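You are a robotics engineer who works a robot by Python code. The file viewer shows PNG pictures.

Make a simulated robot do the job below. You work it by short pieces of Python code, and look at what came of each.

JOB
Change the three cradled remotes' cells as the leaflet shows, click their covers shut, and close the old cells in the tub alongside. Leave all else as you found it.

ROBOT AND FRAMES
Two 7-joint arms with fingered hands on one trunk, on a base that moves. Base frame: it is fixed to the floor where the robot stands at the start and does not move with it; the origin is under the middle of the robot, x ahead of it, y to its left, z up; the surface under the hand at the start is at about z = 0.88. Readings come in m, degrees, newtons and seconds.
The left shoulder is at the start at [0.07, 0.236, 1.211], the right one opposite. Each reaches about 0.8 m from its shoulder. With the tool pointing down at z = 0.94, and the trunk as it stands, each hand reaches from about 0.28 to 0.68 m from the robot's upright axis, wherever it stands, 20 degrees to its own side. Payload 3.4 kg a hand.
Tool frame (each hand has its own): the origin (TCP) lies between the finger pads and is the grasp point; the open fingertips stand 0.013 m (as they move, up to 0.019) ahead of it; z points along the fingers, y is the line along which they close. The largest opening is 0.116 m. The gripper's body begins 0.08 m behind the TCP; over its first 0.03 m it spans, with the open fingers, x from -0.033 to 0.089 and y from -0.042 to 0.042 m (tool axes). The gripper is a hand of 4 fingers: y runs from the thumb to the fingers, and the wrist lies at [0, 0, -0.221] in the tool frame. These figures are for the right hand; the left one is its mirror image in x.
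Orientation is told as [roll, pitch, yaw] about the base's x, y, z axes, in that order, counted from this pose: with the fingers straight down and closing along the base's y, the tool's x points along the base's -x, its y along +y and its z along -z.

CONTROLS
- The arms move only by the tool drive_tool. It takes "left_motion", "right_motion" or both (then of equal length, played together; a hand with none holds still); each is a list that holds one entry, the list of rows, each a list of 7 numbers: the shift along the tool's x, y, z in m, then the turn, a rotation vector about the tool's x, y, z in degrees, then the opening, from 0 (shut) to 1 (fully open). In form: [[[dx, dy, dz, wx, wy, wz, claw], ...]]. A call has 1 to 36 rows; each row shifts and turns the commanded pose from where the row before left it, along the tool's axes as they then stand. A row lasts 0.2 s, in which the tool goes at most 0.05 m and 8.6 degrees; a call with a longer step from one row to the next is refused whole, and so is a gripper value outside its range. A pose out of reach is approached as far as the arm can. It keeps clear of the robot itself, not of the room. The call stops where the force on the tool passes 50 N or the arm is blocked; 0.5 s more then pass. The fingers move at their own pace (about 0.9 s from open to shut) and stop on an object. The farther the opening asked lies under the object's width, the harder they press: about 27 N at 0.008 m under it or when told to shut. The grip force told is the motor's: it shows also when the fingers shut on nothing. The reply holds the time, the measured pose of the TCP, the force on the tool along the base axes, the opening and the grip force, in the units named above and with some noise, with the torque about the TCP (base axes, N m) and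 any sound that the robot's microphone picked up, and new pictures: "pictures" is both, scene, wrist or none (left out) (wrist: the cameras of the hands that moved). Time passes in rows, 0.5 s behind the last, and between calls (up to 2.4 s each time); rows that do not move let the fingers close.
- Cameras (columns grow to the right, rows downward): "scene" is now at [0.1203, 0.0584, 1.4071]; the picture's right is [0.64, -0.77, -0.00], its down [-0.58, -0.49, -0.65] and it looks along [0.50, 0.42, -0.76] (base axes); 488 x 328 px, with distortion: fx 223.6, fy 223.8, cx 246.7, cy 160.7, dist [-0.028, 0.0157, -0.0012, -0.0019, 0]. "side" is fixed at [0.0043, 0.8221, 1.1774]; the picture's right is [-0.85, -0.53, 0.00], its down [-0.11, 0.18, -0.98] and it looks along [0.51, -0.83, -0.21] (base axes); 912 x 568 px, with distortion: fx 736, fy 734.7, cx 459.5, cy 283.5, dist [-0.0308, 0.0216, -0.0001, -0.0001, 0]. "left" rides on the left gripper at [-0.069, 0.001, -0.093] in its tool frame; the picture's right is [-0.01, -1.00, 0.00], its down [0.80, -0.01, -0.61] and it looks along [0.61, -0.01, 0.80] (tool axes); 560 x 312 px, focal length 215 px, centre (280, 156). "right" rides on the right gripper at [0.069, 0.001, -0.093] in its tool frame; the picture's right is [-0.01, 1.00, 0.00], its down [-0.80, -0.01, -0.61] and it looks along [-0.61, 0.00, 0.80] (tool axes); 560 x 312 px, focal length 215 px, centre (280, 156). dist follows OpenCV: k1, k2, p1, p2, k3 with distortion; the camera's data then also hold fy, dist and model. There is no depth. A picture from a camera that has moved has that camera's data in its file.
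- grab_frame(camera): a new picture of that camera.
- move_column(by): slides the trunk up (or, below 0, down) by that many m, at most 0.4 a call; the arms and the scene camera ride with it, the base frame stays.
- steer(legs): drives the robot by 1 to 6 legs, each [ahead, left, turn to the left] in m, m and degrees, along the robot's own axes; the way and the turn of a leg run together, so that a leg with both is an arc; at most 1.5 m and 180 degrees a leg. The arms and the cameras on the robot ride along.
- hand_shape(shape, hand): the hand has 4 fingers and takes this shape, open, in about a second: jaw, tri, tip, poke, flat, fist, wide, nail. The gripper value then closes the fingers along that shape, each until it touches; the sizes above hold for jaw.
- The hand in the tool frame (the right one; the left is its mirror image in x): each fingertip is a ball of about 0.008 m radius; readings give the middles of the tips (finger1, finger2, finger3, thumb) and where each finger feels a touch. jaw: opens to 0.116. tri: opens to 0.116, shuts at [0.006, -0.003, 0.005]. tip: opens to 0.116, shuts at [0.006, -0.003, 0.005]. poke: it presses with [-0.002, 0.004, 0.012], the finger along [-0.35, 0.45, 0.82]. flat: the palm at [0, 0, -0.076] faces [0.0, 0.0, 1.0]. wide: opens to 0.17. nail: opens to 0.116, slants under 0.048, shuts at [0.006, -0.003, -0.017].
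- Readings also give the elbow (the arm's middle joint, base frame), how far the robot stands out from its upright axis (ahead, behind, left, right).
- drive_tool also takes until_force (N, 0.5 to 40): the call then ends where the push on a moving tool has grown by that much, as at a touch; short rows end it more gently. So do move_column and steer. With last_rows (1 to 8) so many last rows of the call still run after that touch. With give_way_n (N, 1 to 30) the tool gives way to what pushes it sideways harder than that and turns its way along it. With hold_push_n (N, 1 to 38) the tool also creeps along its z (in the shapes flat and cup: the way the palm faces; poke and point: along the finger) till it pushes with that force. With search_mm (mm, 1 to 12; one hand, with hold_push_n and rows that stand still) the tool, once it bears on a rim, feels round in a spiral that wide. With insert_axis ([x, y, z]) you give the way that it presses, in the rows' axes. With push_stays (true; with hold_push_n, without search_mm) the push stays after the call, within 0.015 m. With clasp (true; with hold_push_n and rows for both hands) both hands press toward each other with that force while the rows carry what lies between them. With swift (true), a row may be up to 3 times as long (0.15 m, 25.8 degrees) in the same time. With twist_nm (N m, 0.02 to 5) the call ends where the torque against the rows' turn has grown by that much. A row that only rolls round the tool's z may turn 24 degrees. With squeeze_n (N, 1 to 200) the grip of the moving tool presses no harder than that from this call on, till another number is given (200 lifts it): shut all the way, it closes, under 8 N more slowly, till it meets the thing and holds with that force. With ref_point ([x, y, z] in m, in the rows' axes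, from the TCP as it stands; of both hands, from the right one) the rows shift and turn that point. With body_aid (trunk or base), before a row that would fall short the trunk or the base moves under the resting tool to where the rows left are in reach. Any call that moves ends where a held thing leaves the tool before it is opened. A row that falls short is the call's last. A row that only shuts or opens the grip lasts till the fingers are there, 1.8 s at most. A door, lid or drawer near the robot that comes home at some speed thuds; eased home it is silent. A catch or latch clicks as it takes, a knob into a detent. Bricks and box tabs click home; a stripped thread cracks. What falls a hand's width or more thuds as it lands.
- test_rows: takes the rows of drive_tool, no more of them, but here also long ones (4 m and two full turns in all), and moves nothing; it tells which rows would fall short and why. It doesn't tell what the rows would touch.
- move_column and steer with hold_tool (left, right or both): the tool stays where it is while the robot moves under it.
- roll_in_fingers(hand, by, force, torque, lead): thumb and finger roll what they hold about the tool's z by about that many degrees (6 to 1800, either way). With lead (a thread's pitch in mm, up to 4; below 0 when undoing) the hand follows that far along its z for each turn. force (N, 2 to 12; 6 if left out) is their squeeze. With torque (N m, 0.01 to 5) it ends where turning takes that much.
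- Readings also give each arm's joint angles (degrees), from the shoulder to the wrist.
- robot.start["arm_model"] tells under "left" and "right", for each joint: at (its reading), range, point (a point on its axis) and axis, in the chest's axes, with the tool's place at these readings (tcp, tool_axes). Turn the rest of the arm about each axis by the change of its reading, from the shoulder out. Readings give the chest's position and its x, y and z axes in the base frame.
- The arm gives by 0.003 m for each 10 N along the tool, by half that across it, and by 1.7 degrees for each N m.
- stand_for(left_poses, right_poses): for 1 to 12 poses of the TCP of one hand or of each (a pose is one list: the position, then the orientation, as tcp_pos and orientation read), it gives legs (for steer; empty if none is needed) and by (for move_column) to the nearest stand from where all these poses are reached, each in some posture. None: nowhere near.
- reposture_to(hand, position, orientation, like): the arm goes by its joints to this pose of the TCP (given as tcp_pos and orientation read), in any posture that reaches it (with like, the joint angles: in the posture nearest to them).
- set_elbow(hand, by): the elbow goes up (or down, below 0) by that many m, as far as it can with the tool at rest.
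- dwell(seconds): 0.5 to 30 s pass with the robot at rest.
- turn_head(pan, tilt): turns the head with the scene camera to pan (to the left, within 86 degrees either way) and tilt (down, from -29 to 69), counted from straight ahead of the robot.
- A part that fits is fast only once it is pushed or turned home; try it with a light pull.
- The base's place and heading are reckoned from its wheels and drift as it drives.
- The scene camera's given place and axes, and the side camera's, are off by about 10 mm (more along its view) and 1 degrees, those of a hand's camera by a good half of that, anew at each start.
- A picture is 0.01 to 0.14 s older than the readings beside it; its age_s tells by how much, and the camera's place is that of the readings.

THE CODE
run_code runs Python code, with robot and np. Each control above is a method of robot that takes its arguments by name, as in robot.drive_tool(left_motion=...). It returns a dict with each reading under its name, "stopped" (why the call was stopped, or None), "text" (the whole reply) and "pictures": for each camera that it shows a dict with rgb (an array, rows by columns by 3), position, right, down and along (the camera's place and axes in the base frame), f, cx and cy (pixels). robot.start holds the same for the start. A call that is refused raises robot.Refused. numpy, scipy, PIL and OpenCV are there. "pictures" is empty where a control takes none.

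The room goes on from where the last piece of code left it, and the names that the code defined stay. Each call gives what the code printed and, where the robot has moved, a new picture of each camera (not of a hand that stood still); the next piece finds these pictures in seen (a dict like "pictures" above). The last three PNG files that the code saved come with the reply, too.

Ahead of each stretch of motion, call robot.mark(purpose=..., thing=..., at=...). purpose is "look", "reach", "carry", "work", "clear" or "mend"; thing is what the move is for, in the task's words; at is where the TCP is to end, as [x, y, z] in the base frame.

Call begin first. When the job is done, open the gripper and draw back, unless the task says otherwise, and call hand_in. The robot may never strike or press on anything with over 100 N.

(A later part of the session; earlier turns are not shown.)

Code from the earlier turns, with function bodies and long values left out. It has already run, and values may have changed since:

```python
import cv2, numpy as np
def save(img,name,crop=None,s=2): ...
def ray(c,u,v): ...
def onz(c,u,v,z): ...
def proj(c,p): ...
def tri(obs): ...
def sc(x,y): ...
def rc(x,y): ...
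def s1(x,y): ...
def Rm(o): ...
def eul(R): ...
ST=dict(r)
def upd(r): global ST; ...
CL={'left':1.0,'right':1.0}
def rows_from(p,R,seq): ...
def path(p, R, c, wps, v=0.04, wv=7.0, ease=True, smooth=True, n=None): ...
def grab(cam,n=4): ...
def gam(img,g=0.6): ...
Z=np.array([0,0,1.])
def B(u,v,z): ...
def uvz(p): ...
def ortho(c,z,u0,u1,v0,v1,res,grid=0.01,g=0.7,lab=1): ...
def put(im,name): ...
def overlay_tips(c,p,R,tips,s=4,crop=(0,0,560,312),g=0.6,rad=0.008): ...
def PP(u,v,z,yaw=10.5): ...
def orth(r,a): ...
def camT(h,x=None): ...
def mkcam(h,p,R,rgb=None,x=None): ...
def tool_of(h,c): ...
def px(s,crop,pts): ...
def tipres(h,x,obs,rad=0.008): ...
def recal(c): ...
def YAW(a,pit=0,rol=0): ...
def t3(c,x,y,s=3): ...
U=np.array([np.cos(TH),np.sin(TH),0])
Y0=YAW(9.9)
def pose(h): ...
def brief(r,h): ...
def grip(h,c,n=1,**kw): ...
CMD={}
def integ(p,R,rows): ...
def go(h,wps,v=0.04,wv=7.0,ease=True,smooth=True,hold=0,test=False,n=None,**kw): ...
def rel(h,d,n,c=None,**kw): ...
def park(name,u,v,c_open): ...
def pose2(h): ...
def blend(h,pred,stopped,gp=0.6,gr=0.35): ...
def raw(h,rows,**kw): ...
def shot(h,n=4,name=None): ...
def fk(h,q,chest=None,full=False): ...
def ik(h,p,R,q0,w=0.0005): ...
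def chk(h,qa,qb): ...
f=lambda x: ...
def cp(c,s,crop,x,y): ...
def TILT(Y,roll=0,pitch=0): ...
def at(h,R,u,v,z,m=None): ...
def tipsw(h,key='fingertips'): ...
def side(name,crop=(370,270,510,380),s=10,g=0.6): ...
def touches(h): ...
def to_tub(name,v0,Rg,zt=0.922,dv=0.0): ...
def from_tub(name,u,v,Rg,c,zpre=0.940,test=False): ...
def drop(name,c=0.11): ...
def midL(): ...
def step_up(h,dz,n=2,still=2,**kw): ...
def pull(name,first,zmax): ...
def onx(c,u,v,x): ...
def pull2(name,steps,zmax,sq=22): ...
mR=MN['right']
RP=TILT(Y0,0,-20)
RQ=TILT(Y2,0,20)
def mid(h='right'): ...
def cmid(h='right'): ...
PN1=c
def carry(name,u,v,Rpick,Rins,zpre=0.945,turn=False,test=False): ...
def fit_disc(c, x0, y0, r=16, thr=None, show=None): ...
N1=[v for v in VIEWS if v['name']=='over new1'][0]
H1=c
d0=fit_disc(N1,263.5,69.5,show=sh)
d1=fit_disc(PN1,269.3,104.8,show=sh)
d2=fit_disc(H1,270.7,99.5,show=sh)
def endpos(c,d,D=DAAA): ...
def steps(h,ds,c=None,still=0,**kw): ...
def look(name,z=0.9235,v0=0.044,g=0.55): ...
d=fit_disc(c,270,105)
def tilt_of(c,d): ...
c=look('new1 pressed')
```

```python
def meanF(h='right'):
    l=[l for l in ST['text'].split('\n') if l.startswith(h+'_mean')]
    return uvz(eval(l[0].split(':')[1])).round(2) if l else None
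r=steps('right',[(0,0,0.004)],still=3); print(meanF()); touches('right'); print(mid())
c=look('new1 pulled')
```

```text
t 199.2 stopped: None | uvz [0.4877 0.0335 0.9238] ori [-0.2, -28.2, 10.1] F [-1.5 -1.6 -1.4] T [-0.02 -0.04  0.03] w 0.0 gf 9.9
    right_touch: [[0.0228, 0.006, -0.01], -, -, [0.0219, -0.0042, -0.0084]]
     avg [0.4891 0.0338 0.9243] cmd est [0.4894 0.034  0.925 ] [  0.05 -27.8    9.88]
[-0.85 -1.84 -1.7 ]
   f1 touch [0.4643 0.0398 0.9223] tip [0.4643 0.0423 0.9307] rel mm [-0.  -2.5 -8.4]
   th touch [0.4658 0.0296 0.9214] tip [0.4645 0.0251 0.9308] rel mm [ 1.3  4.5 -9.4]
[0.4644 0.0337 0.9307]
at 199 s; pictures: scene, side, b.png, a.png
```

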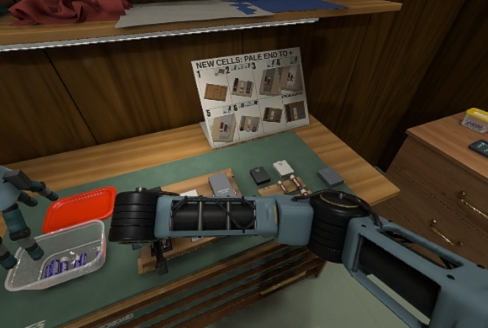

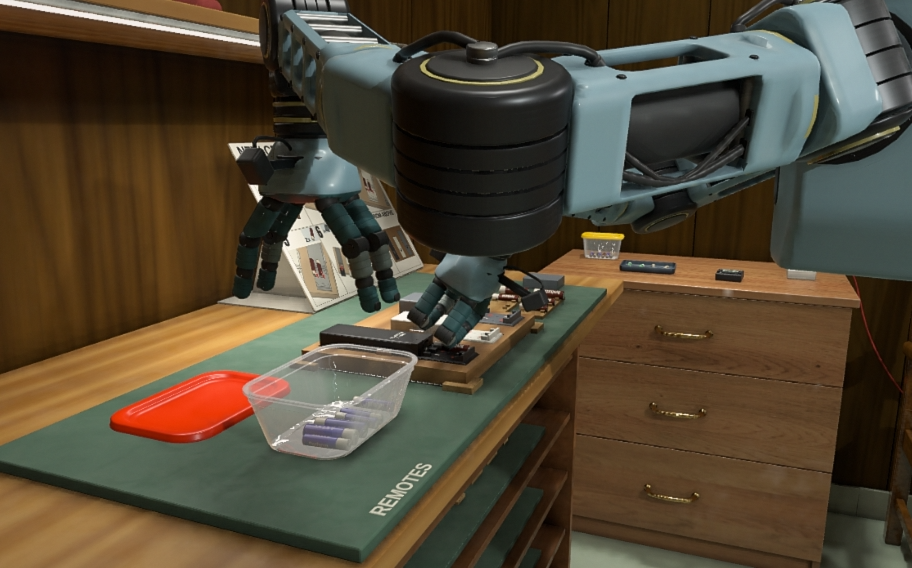

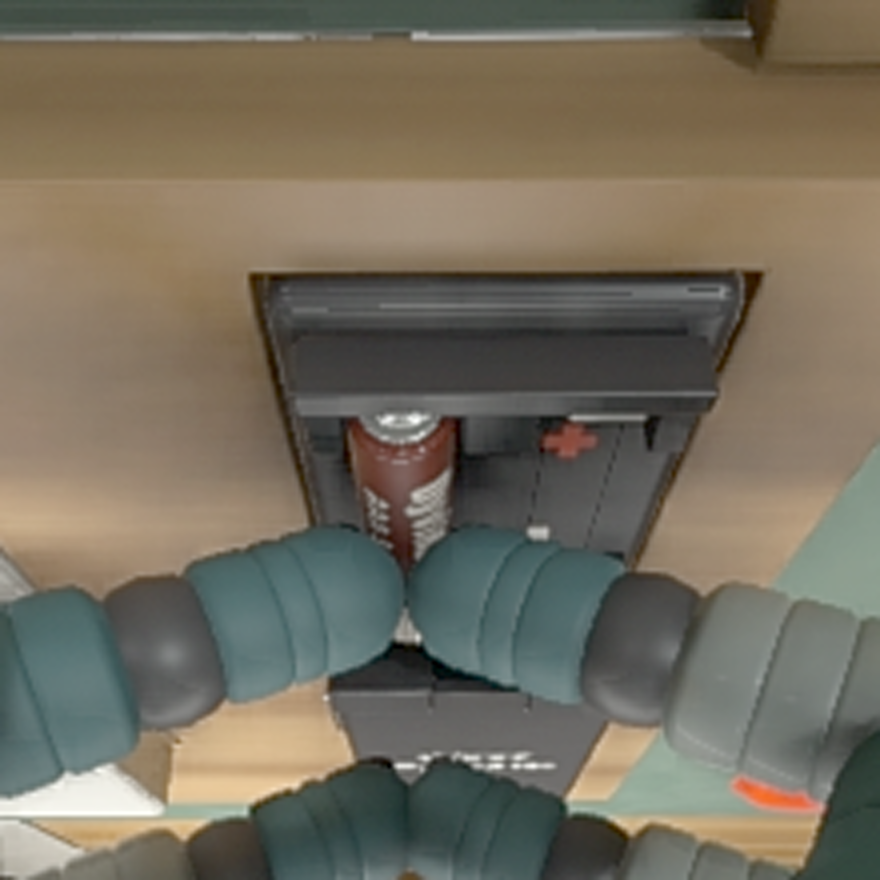

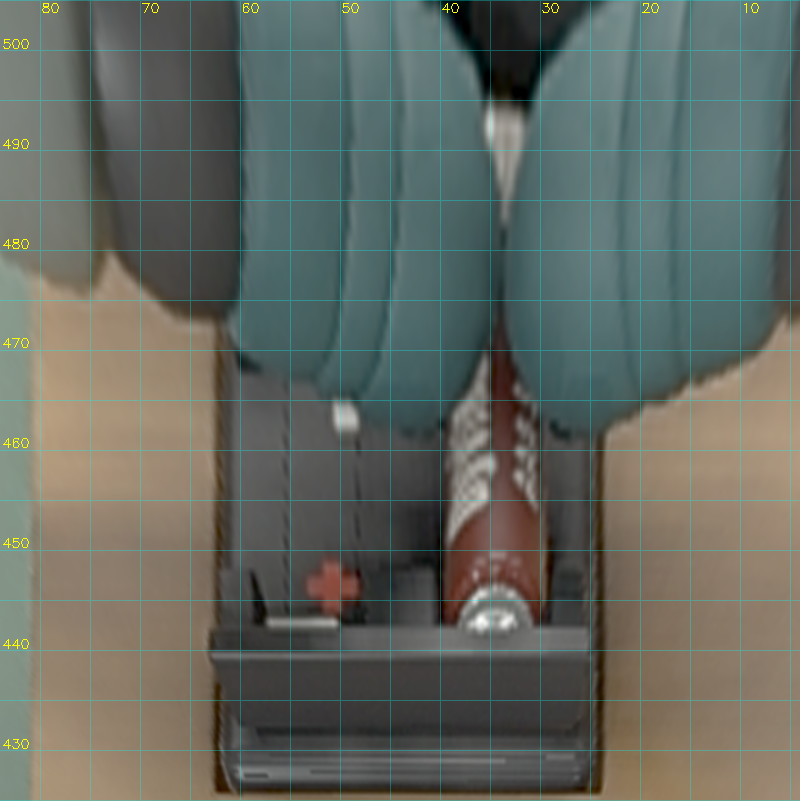

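```python
RM=YAW(-80.1)
def release(name,c=0.11):
    robot.mark(purpose='clear',thing=name,at=(CMD['right'][0]+0.03*Z).tolist())
    p,R=CMD['right']
    return raw('right',[[0,0,0,0,0,0,c]])
def fetch(name,u,v,Rpick,c,turn,zpre=0.928,test=False):
    p=cmid(); R=CMD['right'][1]
    if not test: robot.mark(purpose='reach',thing=name,at=at('right',Rpick,u,v,0.909,mR).tolist())
    w=[(at('right',R,p[0],p[1],p[2]+0.02,mR),R,CL['right'],0.018)]
    if turn:
        w+=[(at('right',RM,0.46,(p[1]+v)/2,0.985,mR),RM,c),(at('right',Rpick,u,v+0.004,0.952,mR),Rpick,c)]
    else:
        w+=[(at('right',R,p[0]+0.003,p[1]-0.02,0.968,mR),R,c,0.03),(at('right',Rpick,u-0.008,v+0.03,0.968,mR),Rpick,c),(at('right',Rpick,u,v,0.95,mR),Rpick,c,0.03)]
    w+=[(at('right',Rpick,u,v,zpre,mR),Rpick,c,0.018)]
    return go('right',w,v=0.042,wv=8.3,test=test)
release('new AAA cell, black remote right slot')
r=fetch('new AAA cell for the black remote, left slot',0.450,-0.2605,RQ,0.125,True)
print(mid(),ST['right_joint angles'])
c=shot('right',4,'over new2'); save(gam(c,0.7),'b.png',None,2)
put(ortho(c,0.903,0.41,0.49,-0.30,-0.22,0.0001,0.005,0.7,2),'a.png')
```

```text
t 200.2 stopped: None | uvz [0.4897 0.0342 0.9242] ori [-0.2, -28.1, 10.0] F [0.6 0.1 0.9] T [ 0.02 -0.   -0.06] w 0.0125 gf 0.1
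     avg [0.49   0.0349 0.9249] cmd est [0.4896 0.0342 0.925 ] [  0.03 -27.83   9.9 ]
t 205.9 stopped: None | uvz [ 0.4259 -0.2607  0.9181] ori [0.0, -20.0, -170.1] F [ 0.6  0.3 -0.1] T [ 0.03 -0.02 -0.01] w 0.0135 gf 0.0
     avg [ 0.4265 -0.2603  0.9186] cmd est [ 0.4264 -0.2604  0.9184] [   0.01  -19.97 -170.11]
[ 0.4496 -0.2603  0.928 ] [72.4, 34.3, -78.9, 80.8, 87.2, -104.6, 126.7]
at 206 s; pictures: scene, right, side, b.png, a.png
```

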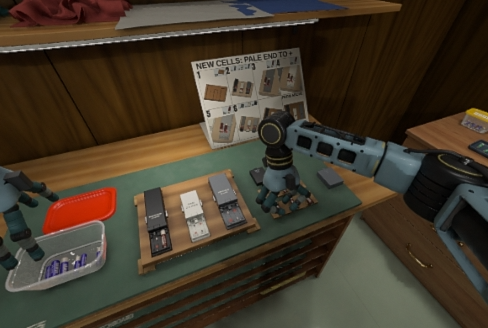

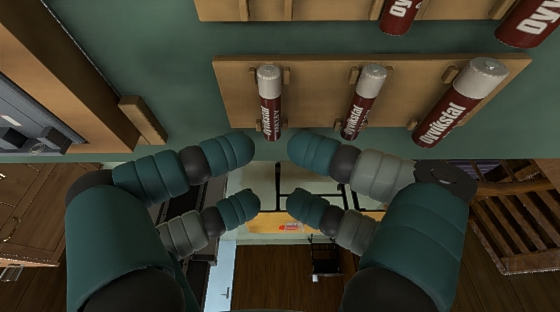

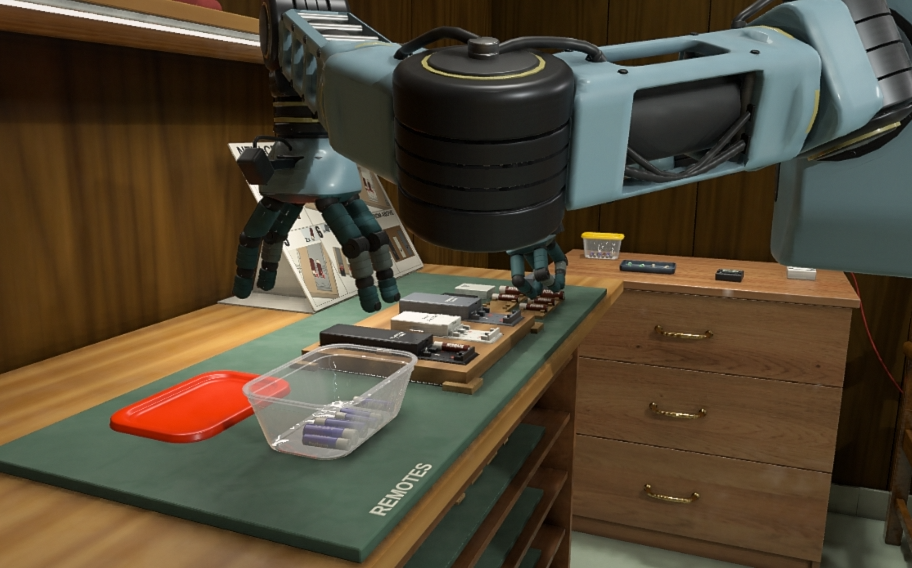

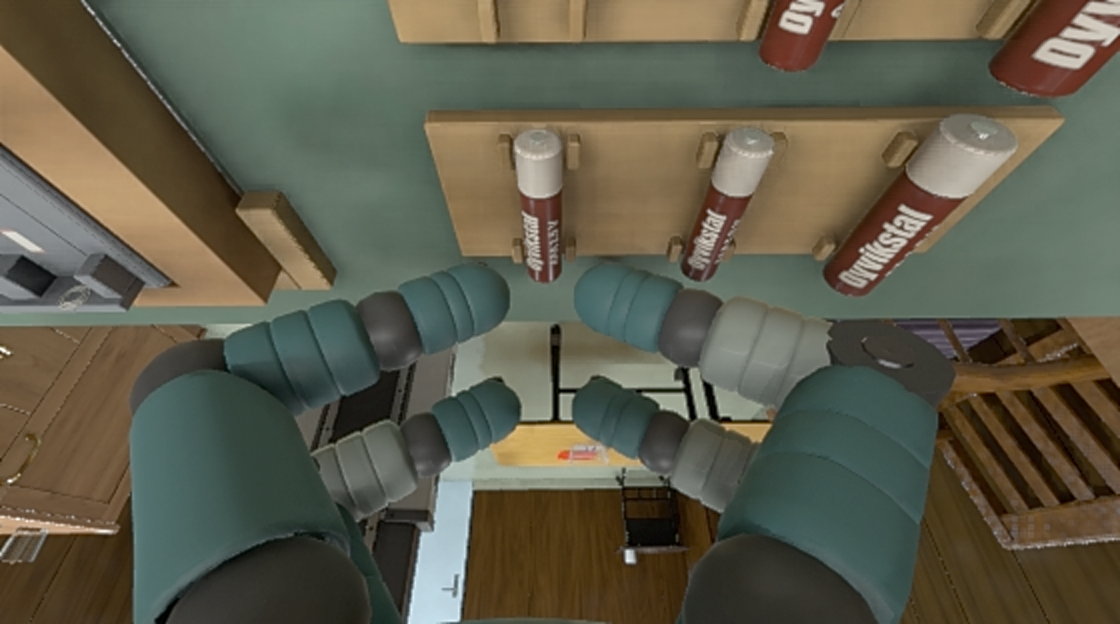

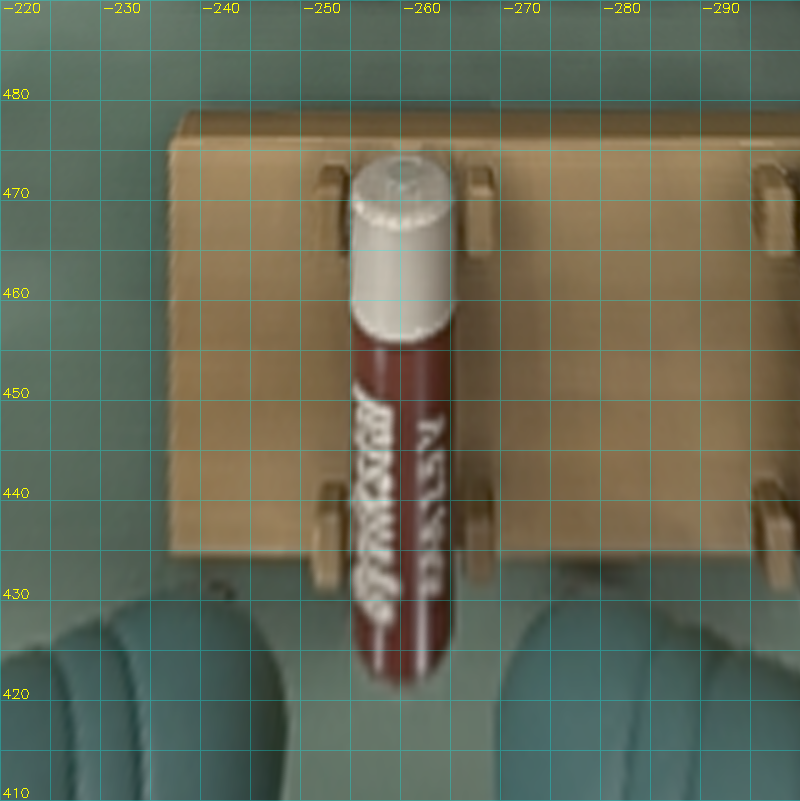

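```python
N2=c
def pick(uc,vc,zm=0.9088):
    m=mid(); r=rel('right',(uc-m[0],vc-m[1],zm-m[2]),3); print(mid())
    if r['stopped'] or np.linalg.norm(r['right_force'])>9: return None
    r=grip('right',0.0,n=1,squeeze_n=10); touches('right'); print(mid())
    c=shot('right',4,'pinched'); save(gam(c,0.7),'b.png',(170,0,390,220),4); return c
PN2=pick(0.4480,-0.2603)
put(ortho(PN2,0.903,0.41,0.49,-0.30,-0.22,0.0001,0.005,0.7,2),'a.png')
```

```text
t 206.9 stopped: None | uvz [ 0.4252 -0.2613  0.8994] ori [0.0, -20.0, -170.1] F [-0.1 -0.3 -0.5] T [-0.01 -0.01  0.01] w 0.0135 gf 0.0
     avg [ 0.4246 -0.2614  0.8995] cmd est [ 0.4247 -0.2608  0.8993] [   0.01  -19.96 -170.1 ]
[ 0.4477 -0.2614  0.9089]
t 207.9 stopped: None | uvz [ 0.425  -0.2609  0.899 ] ori [0.0, -20.0, -170.1] F [-0.3  0.4  0.5] T [-0.01 -0.01  0.05] w 0.0014 gf 10.4
    right_touch: [[0.0199, 0.0058, -0.0149], -, -, [0.0194, -0.0041, -0.0154]]
     avg [ 0.4244 -0.2611  0.8991] cmd est [ 0.4246 -0.2608  0.8993] [   0.02  -19.95 -170.1 ]
   f1 touch [ 0.4482 -0.2668  0.9064] tip [ 0.4484 -0.2714  0.9087] rel mm [-0.2  4.6 -2.4]
   th touch [ 0.4479 -0.2569  0.907 ] tip [ 0.4483 -0.2519  0.9085] rel mm [-0.4 -5.  -1.5]
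[ 0.4483 -0.2617  0.9086]
at 208 s; pictures: scene, right, side, b.png, a.png
```

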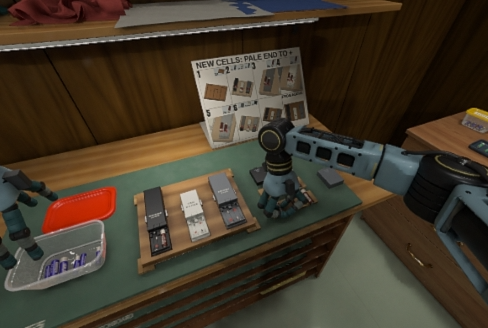

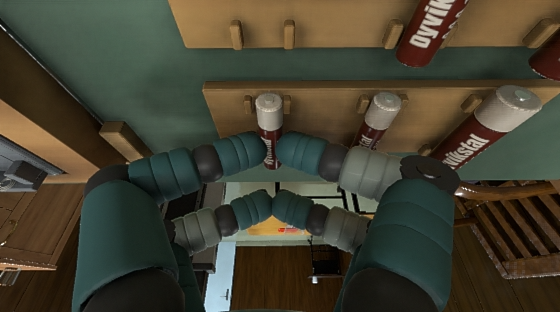

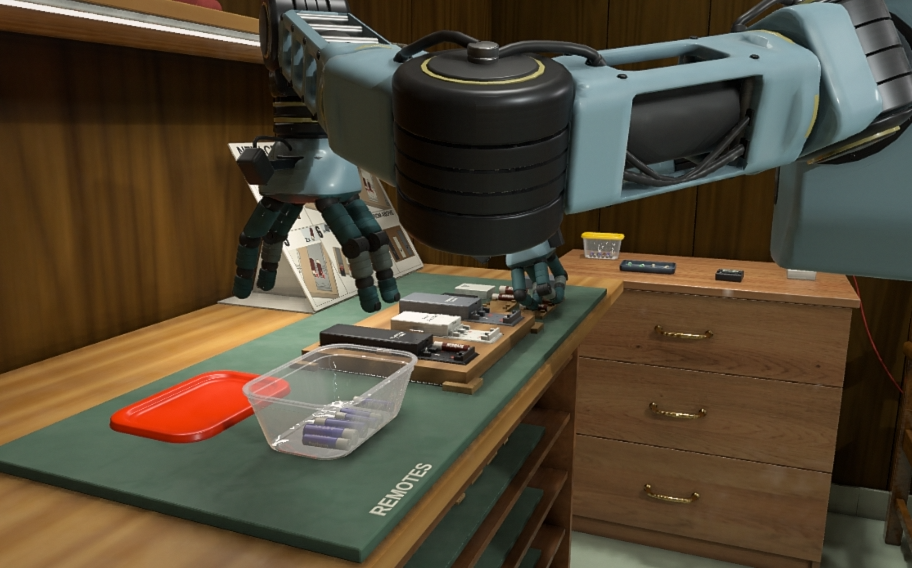

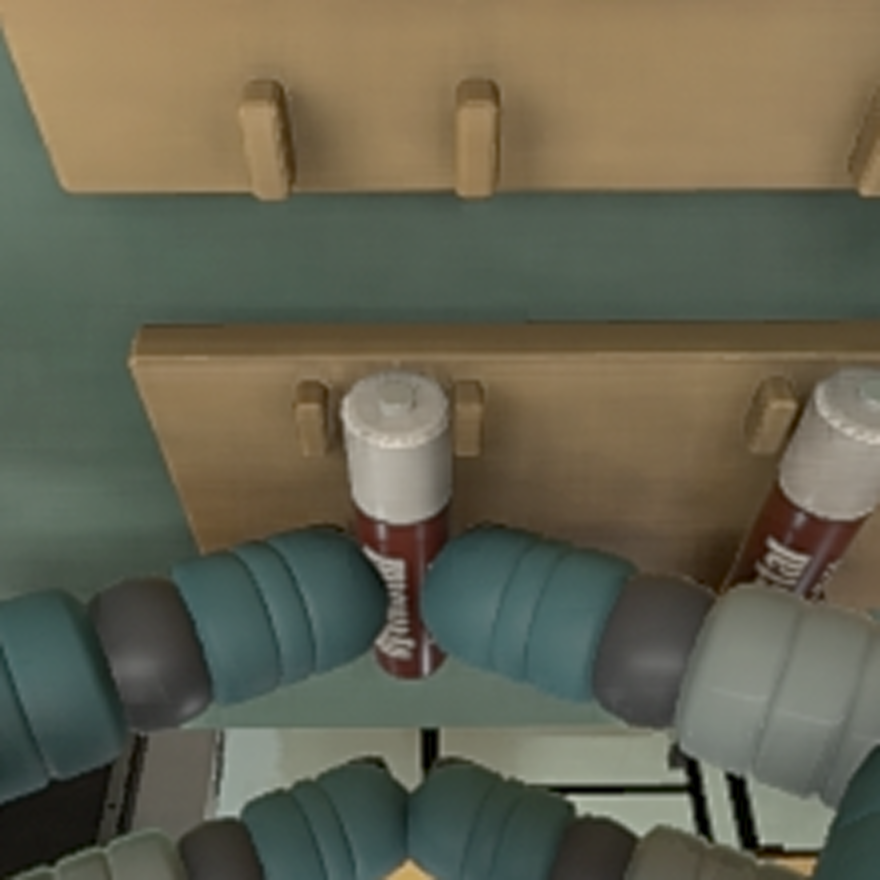

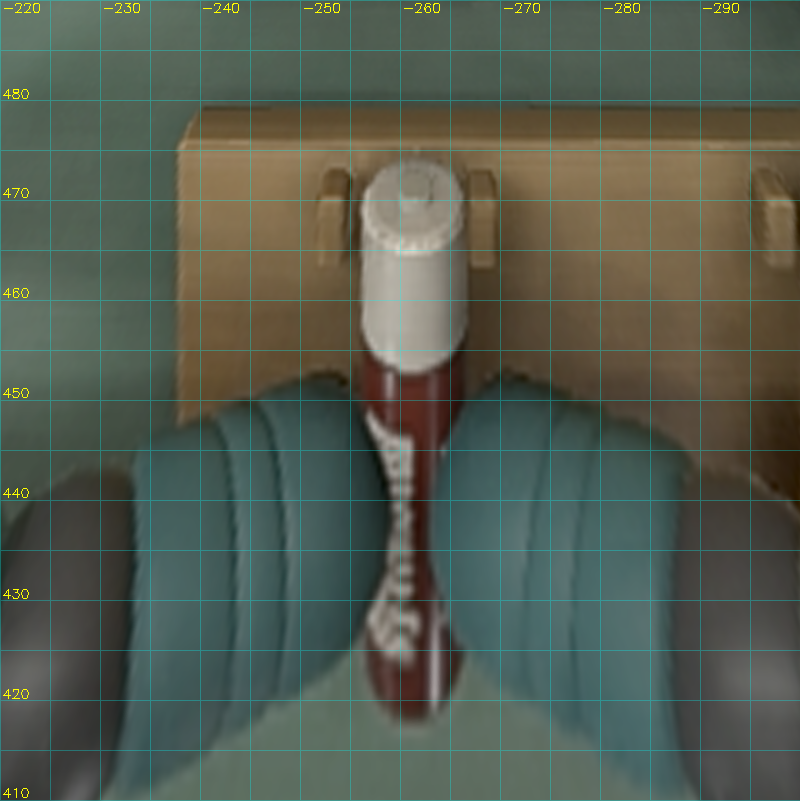

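```python
RIL=TILT(Y0,-6,-28)
carry('x',0.468,0.0545,RQ,RIL,turn=True,test=True)
r=carry('new AAA cell, black remote left slot',0.468,0.0548,RQ,RIL,zpre=0.943,turn=True)
touches('right'); print(mid())
H2=c=look('new2 over slot')
```

```text
29 rows every row is in reach
right fingertips at the last pose, as now bent (base frame): [[0.451, 0.144, 0.943], [0.483, 0.148, 0.963], [0.485, 0.135, 0.964], [0.454, 0.126, 0.945]]
t 214.3 stopped: None | uvz [0.4942 0.0544 0.9361] ori [-6.8, -28.1, 13.1] F [-0.2 -0.3 -0.3] T [-0.01  0.   -0.02] w 0.0 gf 4.3
    right_touch: [[0.0212, 0.0045, -0.0085], -, -, [0.0214, -0.0038, -0.0085]]
     avg [0.4936 0.0535 0.9366] cmd est [0.4934 0.0537 0.9366] [ -6.75 -27.9   13.04]
   f1 touch [0.471  0.0577 0.9336] tip [0.4683 0.0627 0.9421] rel mm [ 2.6 -5.  -8.4]
   th touch [0.4708 0.0495 0.9344] tip [0.4691 0.0465 0.9437] rel mm [ 1.6  3.  -9.3]
[0.4687 0.0546 0.9429]
at 214 s; pictures: scene, right, side, b.png, a.png
```

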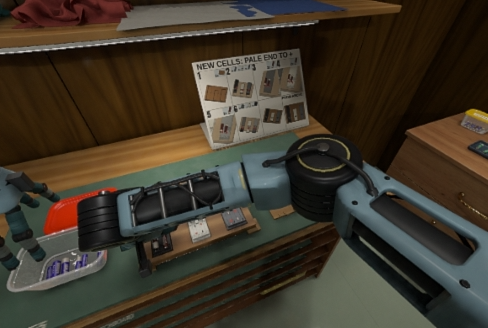

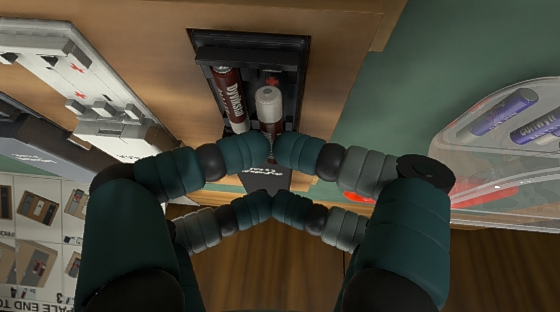

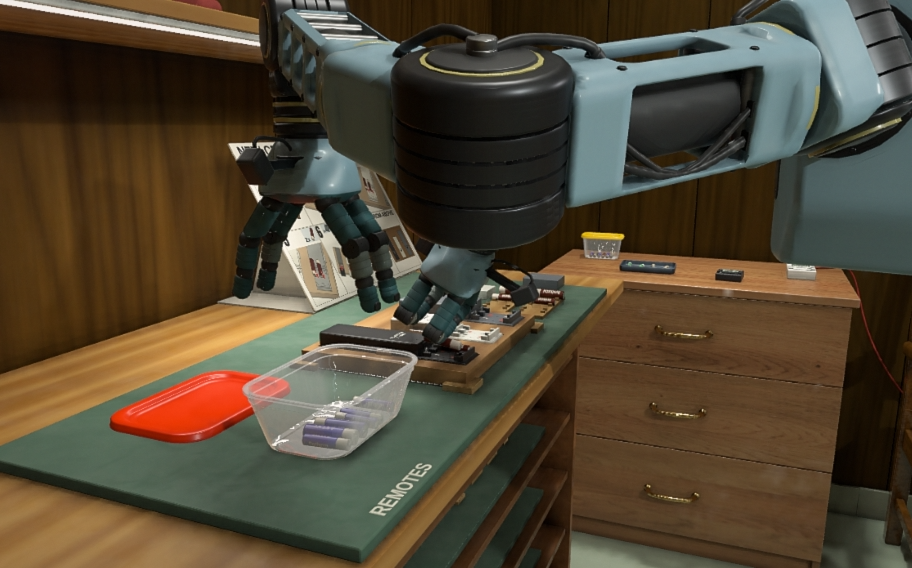

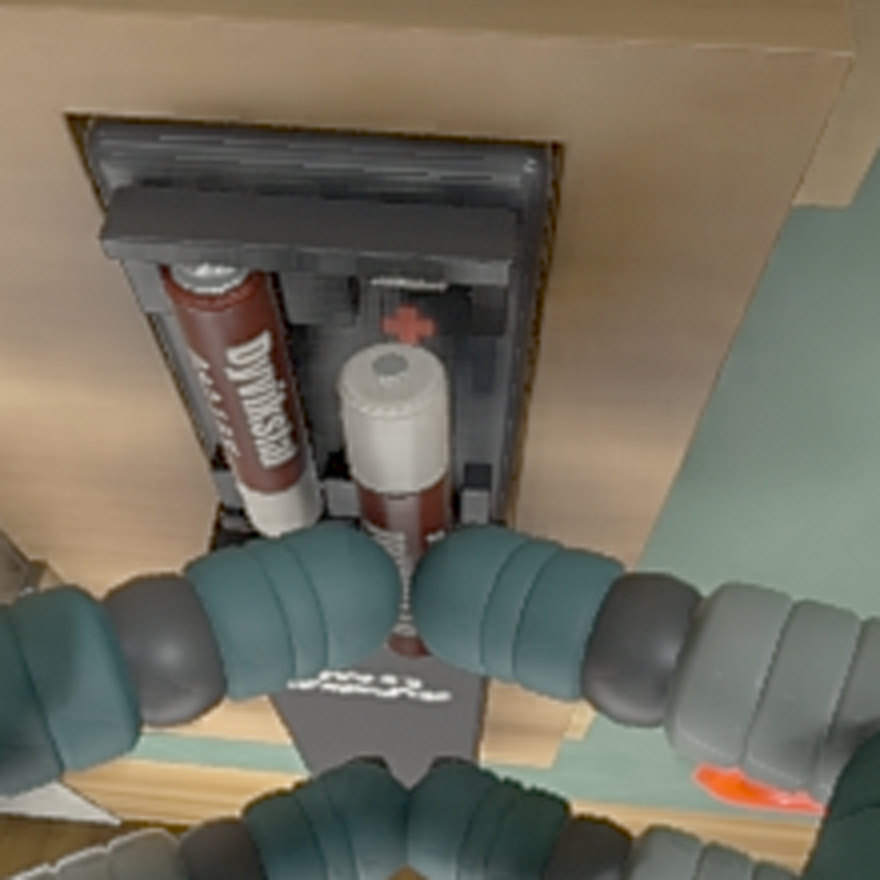

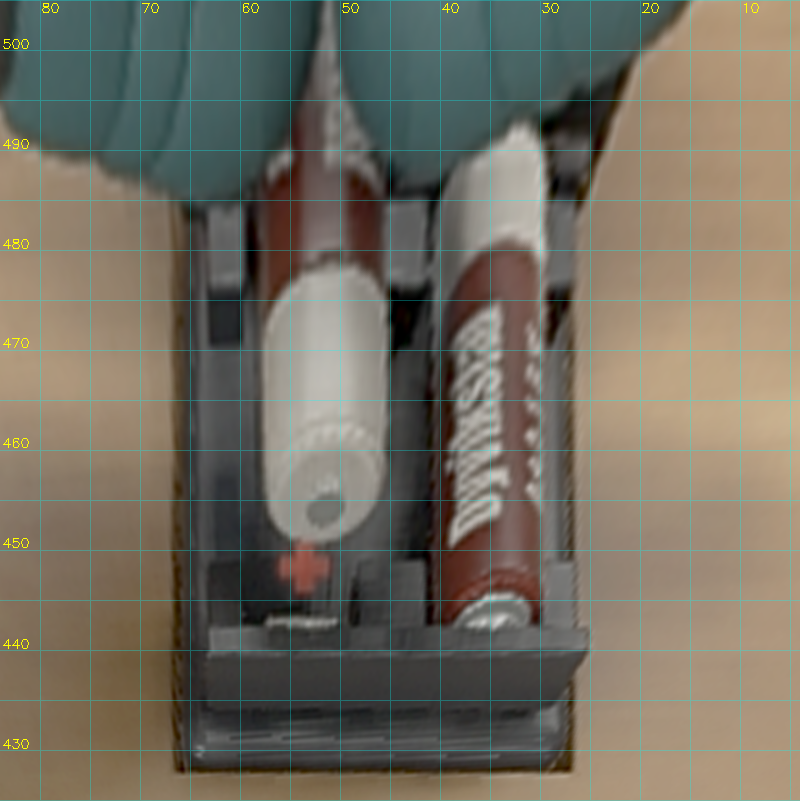

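```python
print(uvz(c['position']))
r=steps('right',[(0,0.0003,-0.0025),(-0.0005,0,-0.0025),(-0.001,0,-0.0015),(-0.001,0,-0.001),(0,0,-0.0025)])
touches('right'); print(mid())
c=look('new2 lowered')
```

```text
[0.3831 0.0628 0.986 ]
t 215.5 stopped: None | uvz [0.4919 0.0547 0.9268] ori [-6.6, -28.1, 12.9] F [-1.1 -0.5  1.1] T [-0.    0.03  0.  ] w 0.0 gf 4.0
    right_touch: [[0.0215, 0.005, -0.0089], -, -, [0.022, -0.0048, -0.009]]
     avg [0.4923 0.0537 0.9271] cmd est [0.4915 0.0539 0.9268] [ -6.7  -27.96  12.99]
   f1 touch [0.4692 0.0585 0.9243] tip [0.4671 0.0632 0.9328] rel mm [ 2.1 -4.7 -8.5]
   th touch [0.4687 0.0487 0.9251] tip [0.4678 0.0467 0.9342] rel mm [ 0.9  2.  -9.1]
[0.4675 0.055  0.9335]
at 216 s; pictures: scene, right, side, b.png, a.png
```

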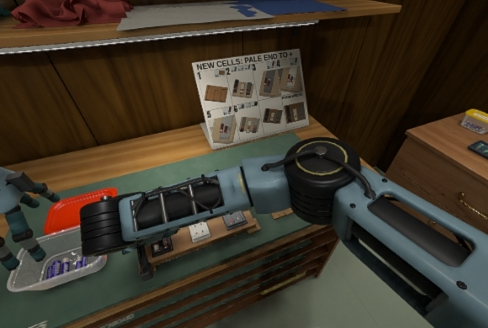

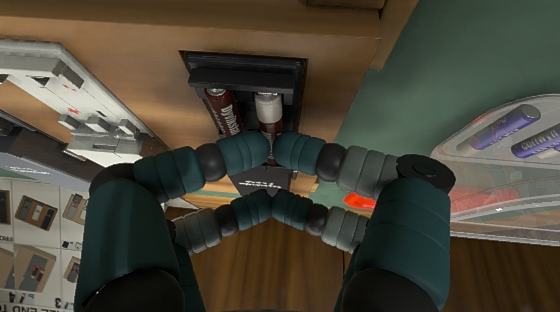

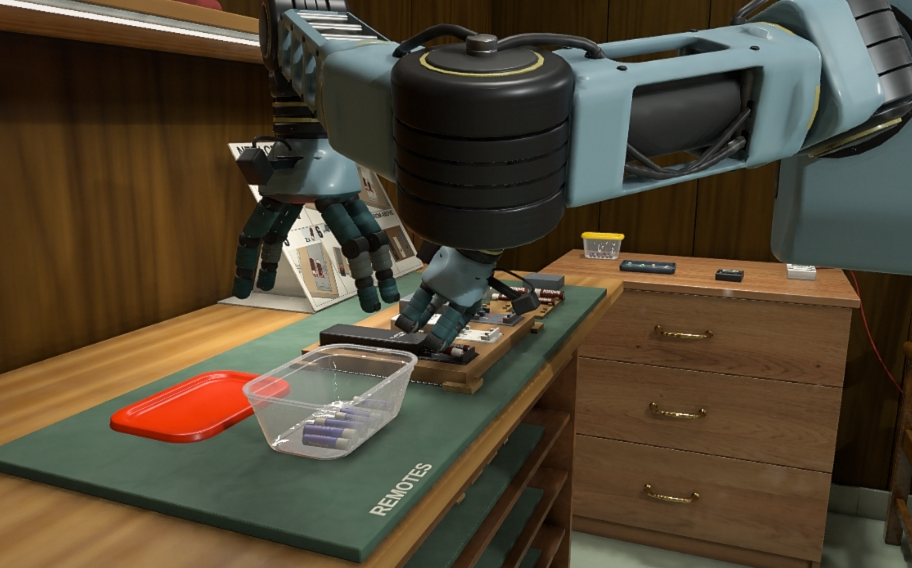

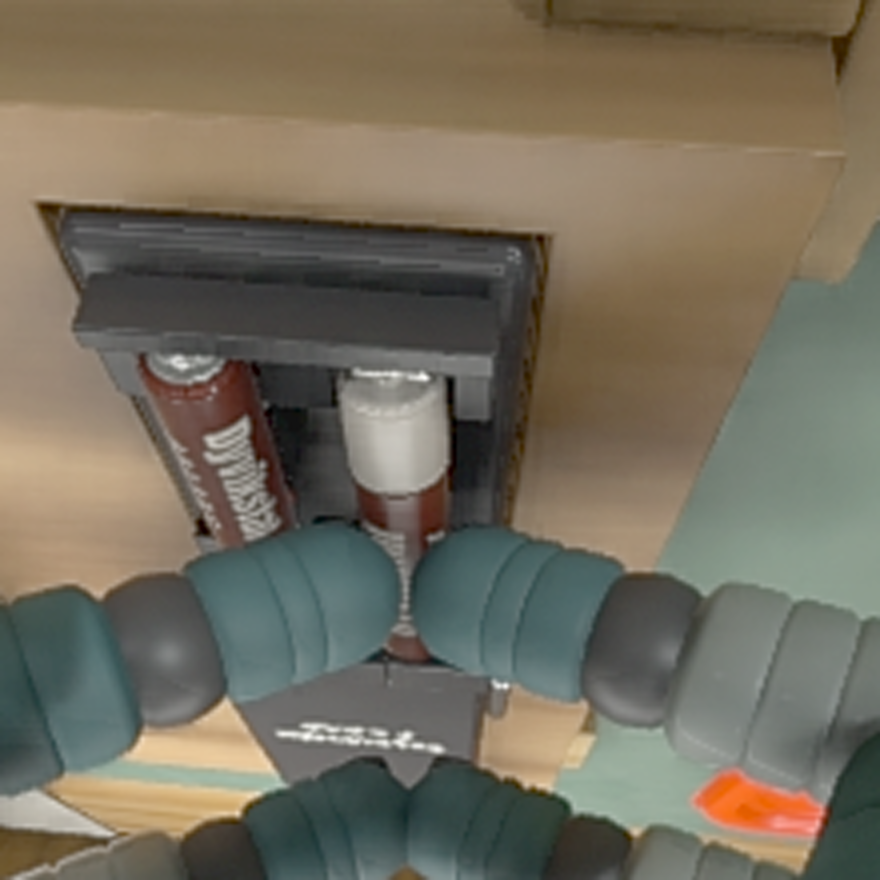

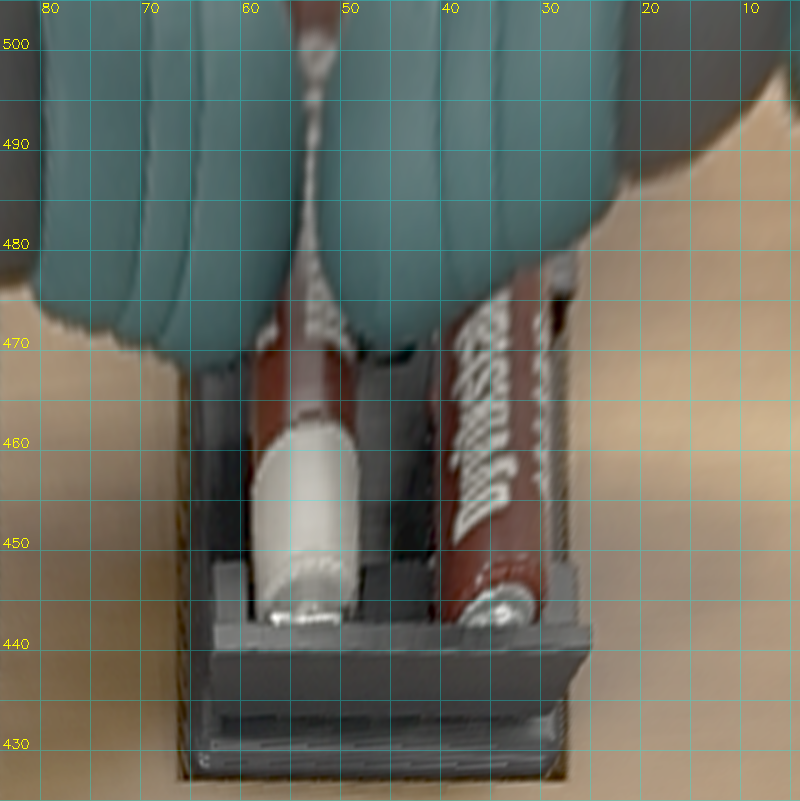

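```python
robot.mark(purpose='work',thing='new AAA cell, black remote left slot',at=(CMD['right'][0]-0.006*Z).tolist())
r=steps('right',[(-0.0005,0,-0.0015),(0,0,-0.0015),(0,0,-0.0015),(0,0,-0.0012)])
touches('right'); print(mid())
c=look('new2 pressed')
```

```text
t 216.7 stopped: None | uvz [0.4912 0.0544 0.9223] ori [-6.6, -27.9, 12.9] F [ 2.7 -1.9 10.5] T [0.02 0.19 0.04] w 0.0 gf 10.2
    right_touch: [[0.0228, 0.0052, -0.0092], -, -, [0.0205, -0.0058, -0.009]]
    heard: snap
     avg [0.4911 0.0541 0.9229] cmd est [0.491  0.0539 0.9211] [ -6.7  -27.96  12.99]
   f1 touch [0.4667 0.0591 0.9198] tip [0.4657 0.0621 0.9289] rel mm [ 1.  -3.  -9.1]
   th touch [0.4688 0.0482 0.9218] tip [0.4666 0.0472 0.9301] rel mm [ 2.2  1.1 -8.3]
[0.4662 0.0546 0.9295]
at 217 s; pictures: scene, right, side, b.png, a.png
```

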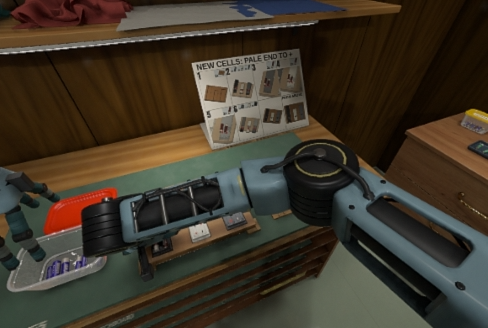

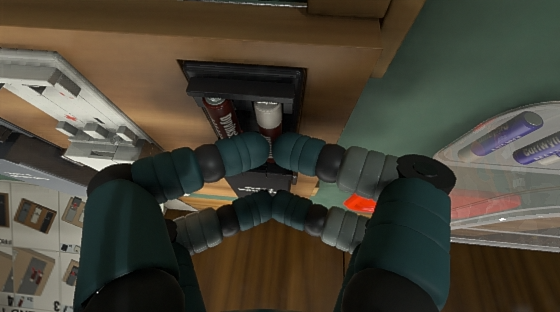

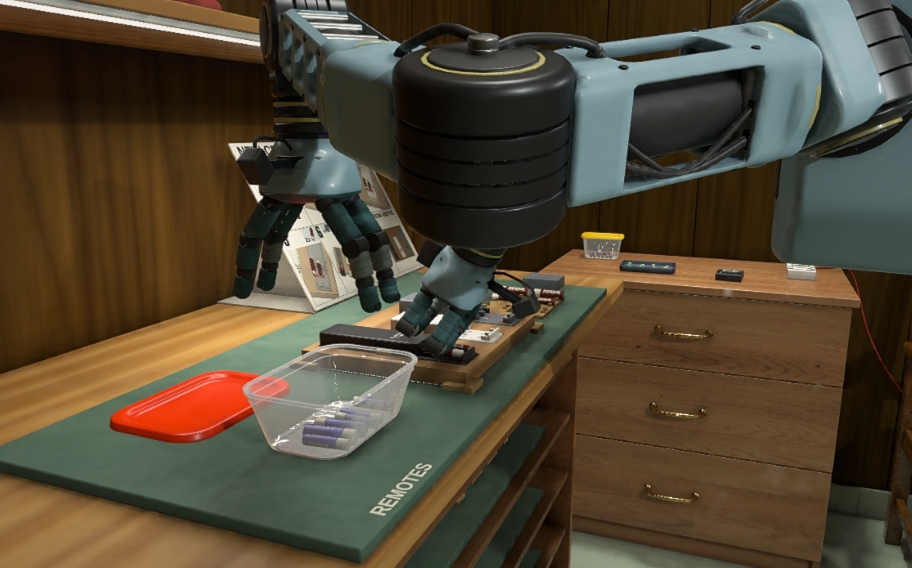

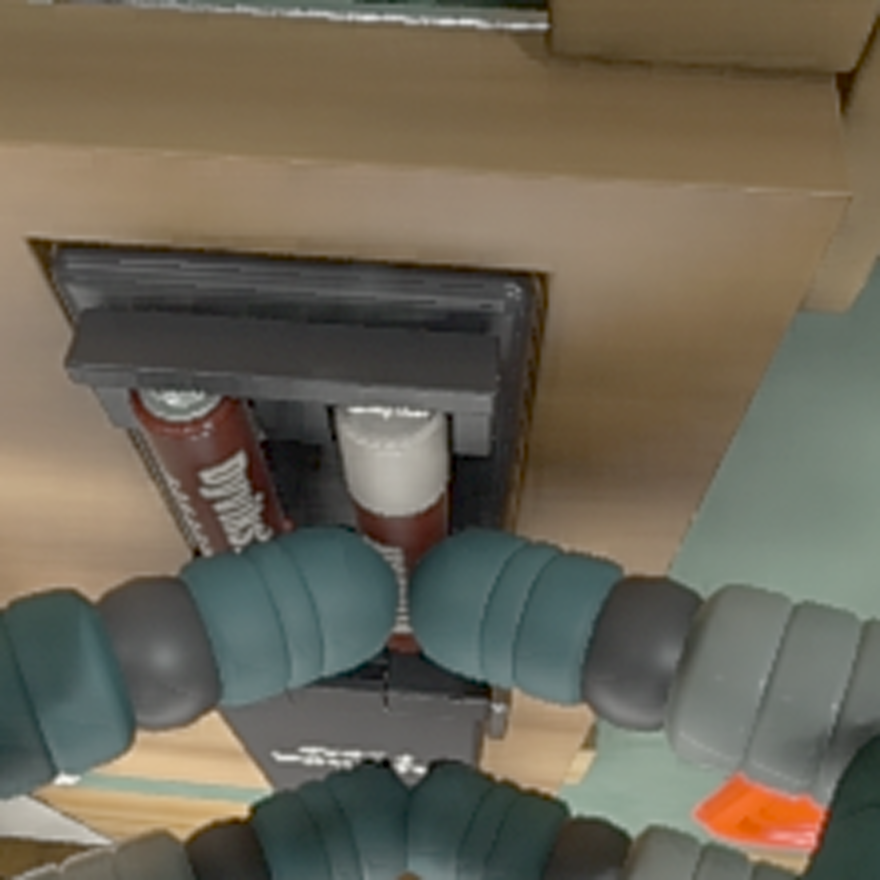

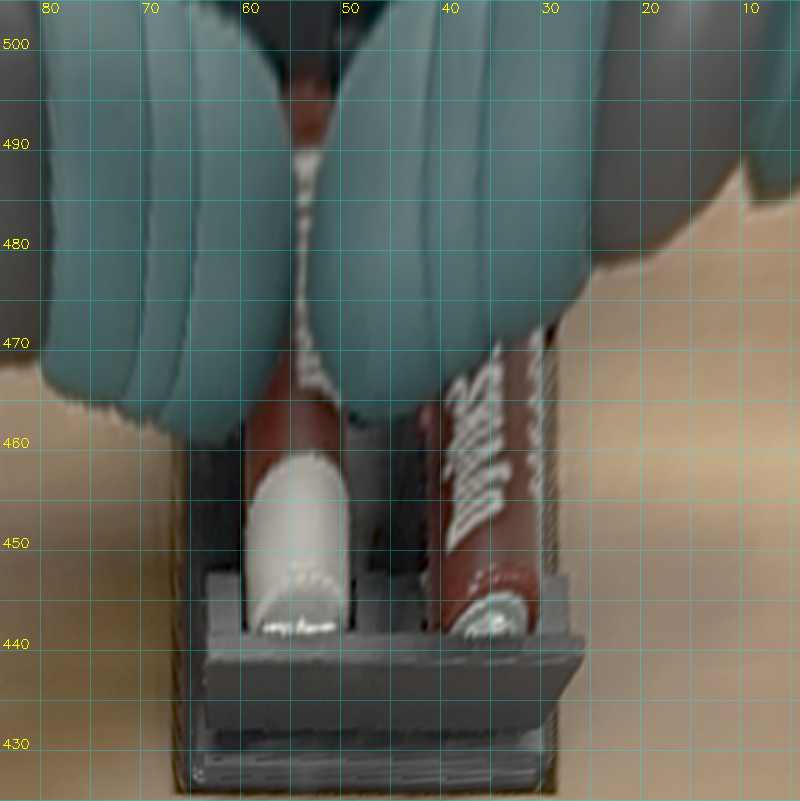

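```python
def check(dz):
    r=steps('right',[(0,0,dz)],still=2); F=meanF(); print('pull',F,mid())
    return ('pop' not in r['text']) and not r['stopped'],F
ok,F=check(0.0045)
if ok and F[2]<-0.8:
    release('new AAA cell, black remote left slot',0.065)
    r=fetch('new AAA cell for the white remote, right slot',0.5115,-0.3065,RP,0.125,False)
    print(mid(),ST['right_joint angles'])
    N3=c=shot('right',4,'over new3'); save(gam(c,0.7),'b.png',None,2)
    put(ortho(c,0.903,0.475,0.555,-0.345,-0.265,0.0001,0.005,0.7,2),'a.png')
    side('s.png',(380,290,520,380),7)
else: c=look('new2 pulled')
```

```text
t 217.7 stopped: None | uvz [0.49   0.0537 0.9251] ori [-6.6, -28.0, 13.0] F [-0.5 -1.4 -0.5] T [-0.    0.03  0.03] w 0.0 gf 4.3
    right_touch: [[0.0217, 0.0056, -0.0099], -, -, [0.0207, -0.0052, -0.0091]]
    heard: pop
     avg [0.4904 0.0533 0.9252] cmd est [0.4908 0.0536 0.9254] [ -6.65 -27.98  12.98]
pull [ 0.01 -1.44  0.5 ] [0.4658 0.0547 0.9312]
at 218 s; pictures: scene, side, b.png, a.png
```

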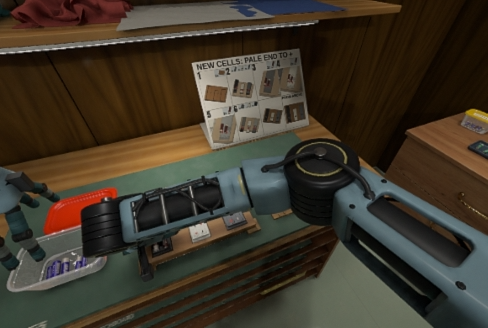

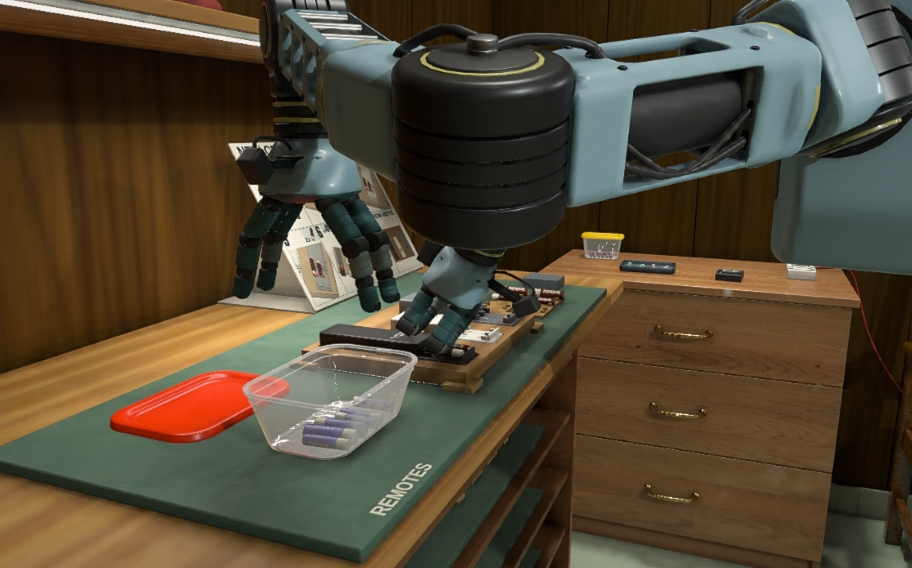

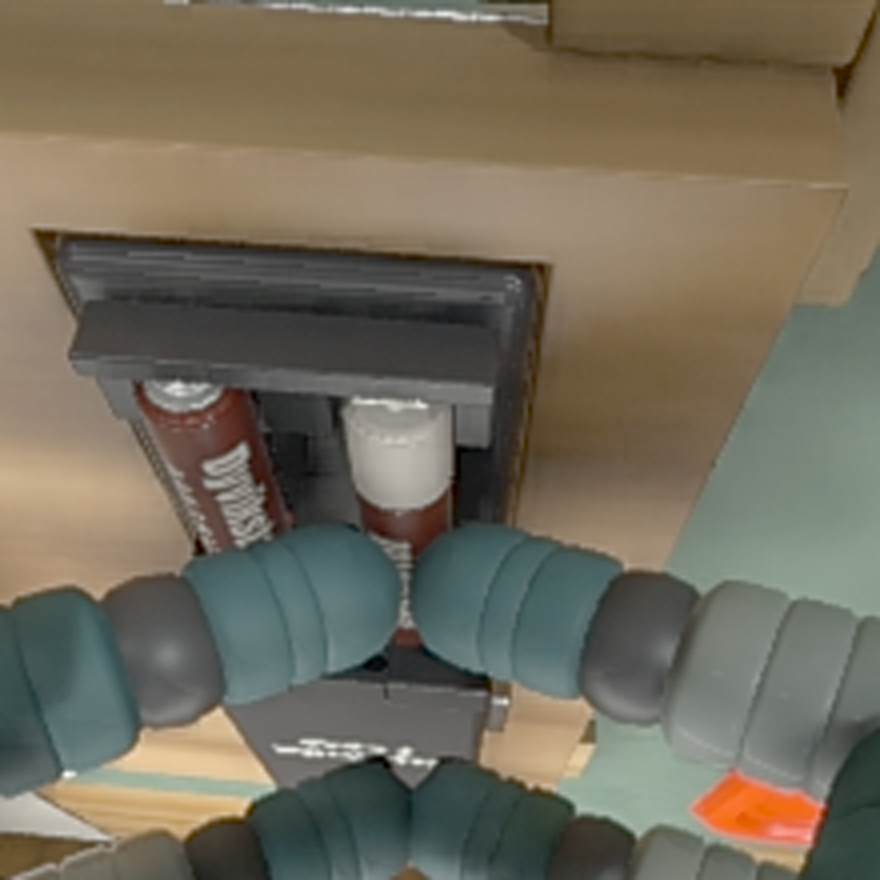

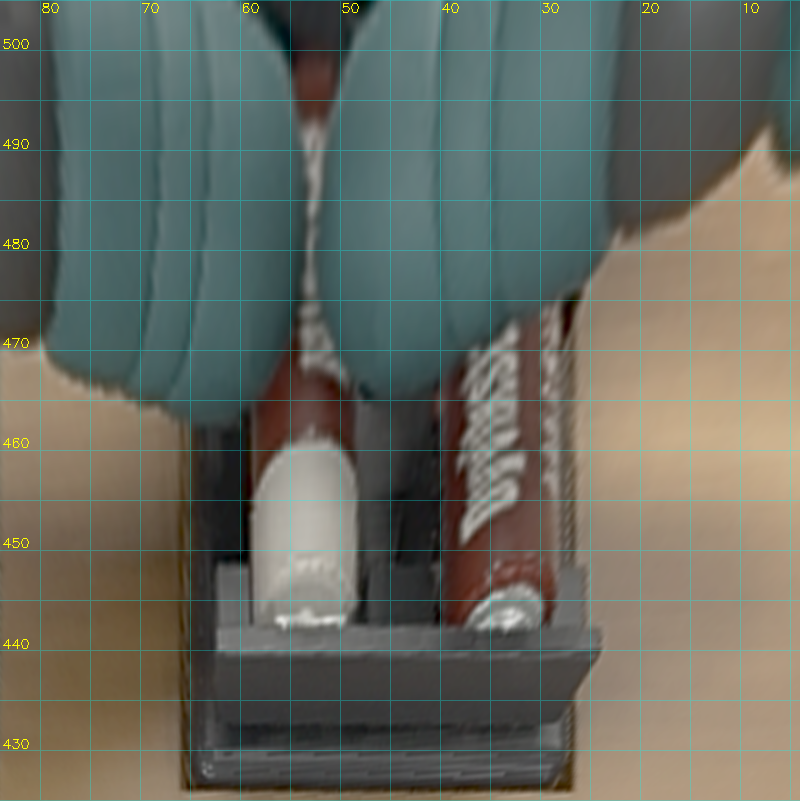

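```python
robot.mark(purpose='work',thing='new AAA cell, black remote left slot',at=(CMD['right'][0]-0.004*Z).tolist())
r=steps('right',[(0,0,0.004)]*3)
touches('right'); print(mid())
c=look('new2 lifted')
```

```text
t 218.7 stopped: None | uvz [0.4904 0.0554 0.9357] ori [-6.6, -28.0, 12.9] F [-0.1 -0.6  0.5] T [-0.01  0.02 -0.01] w 0.0 gf 4.1
    right_touch: [[0.0218, 0.0056, -0.0098], -, -, [0.0214, -0.0043, -0.0084]]
     avg [0.4904 0.0552 0.9359] cmd est [0.4906 0.0543 0.9368] [ -6.64 -27.97  12.95]
   f1 touch [0.4666 0.0607 0.9338] tip [0.4657 0.0651 0.9407] rel mm [ 0.9 -4.4 -6.9]
   th touch [0.4675 0.0507 0.9337] tip [0.4659 0.0483 0.9431] rel mm [ 1.7  2.5 -9.4]
[0.4658 0.0567 0.9419]
at 219 s; pictures: scene, right, side, b.png, a.png
```

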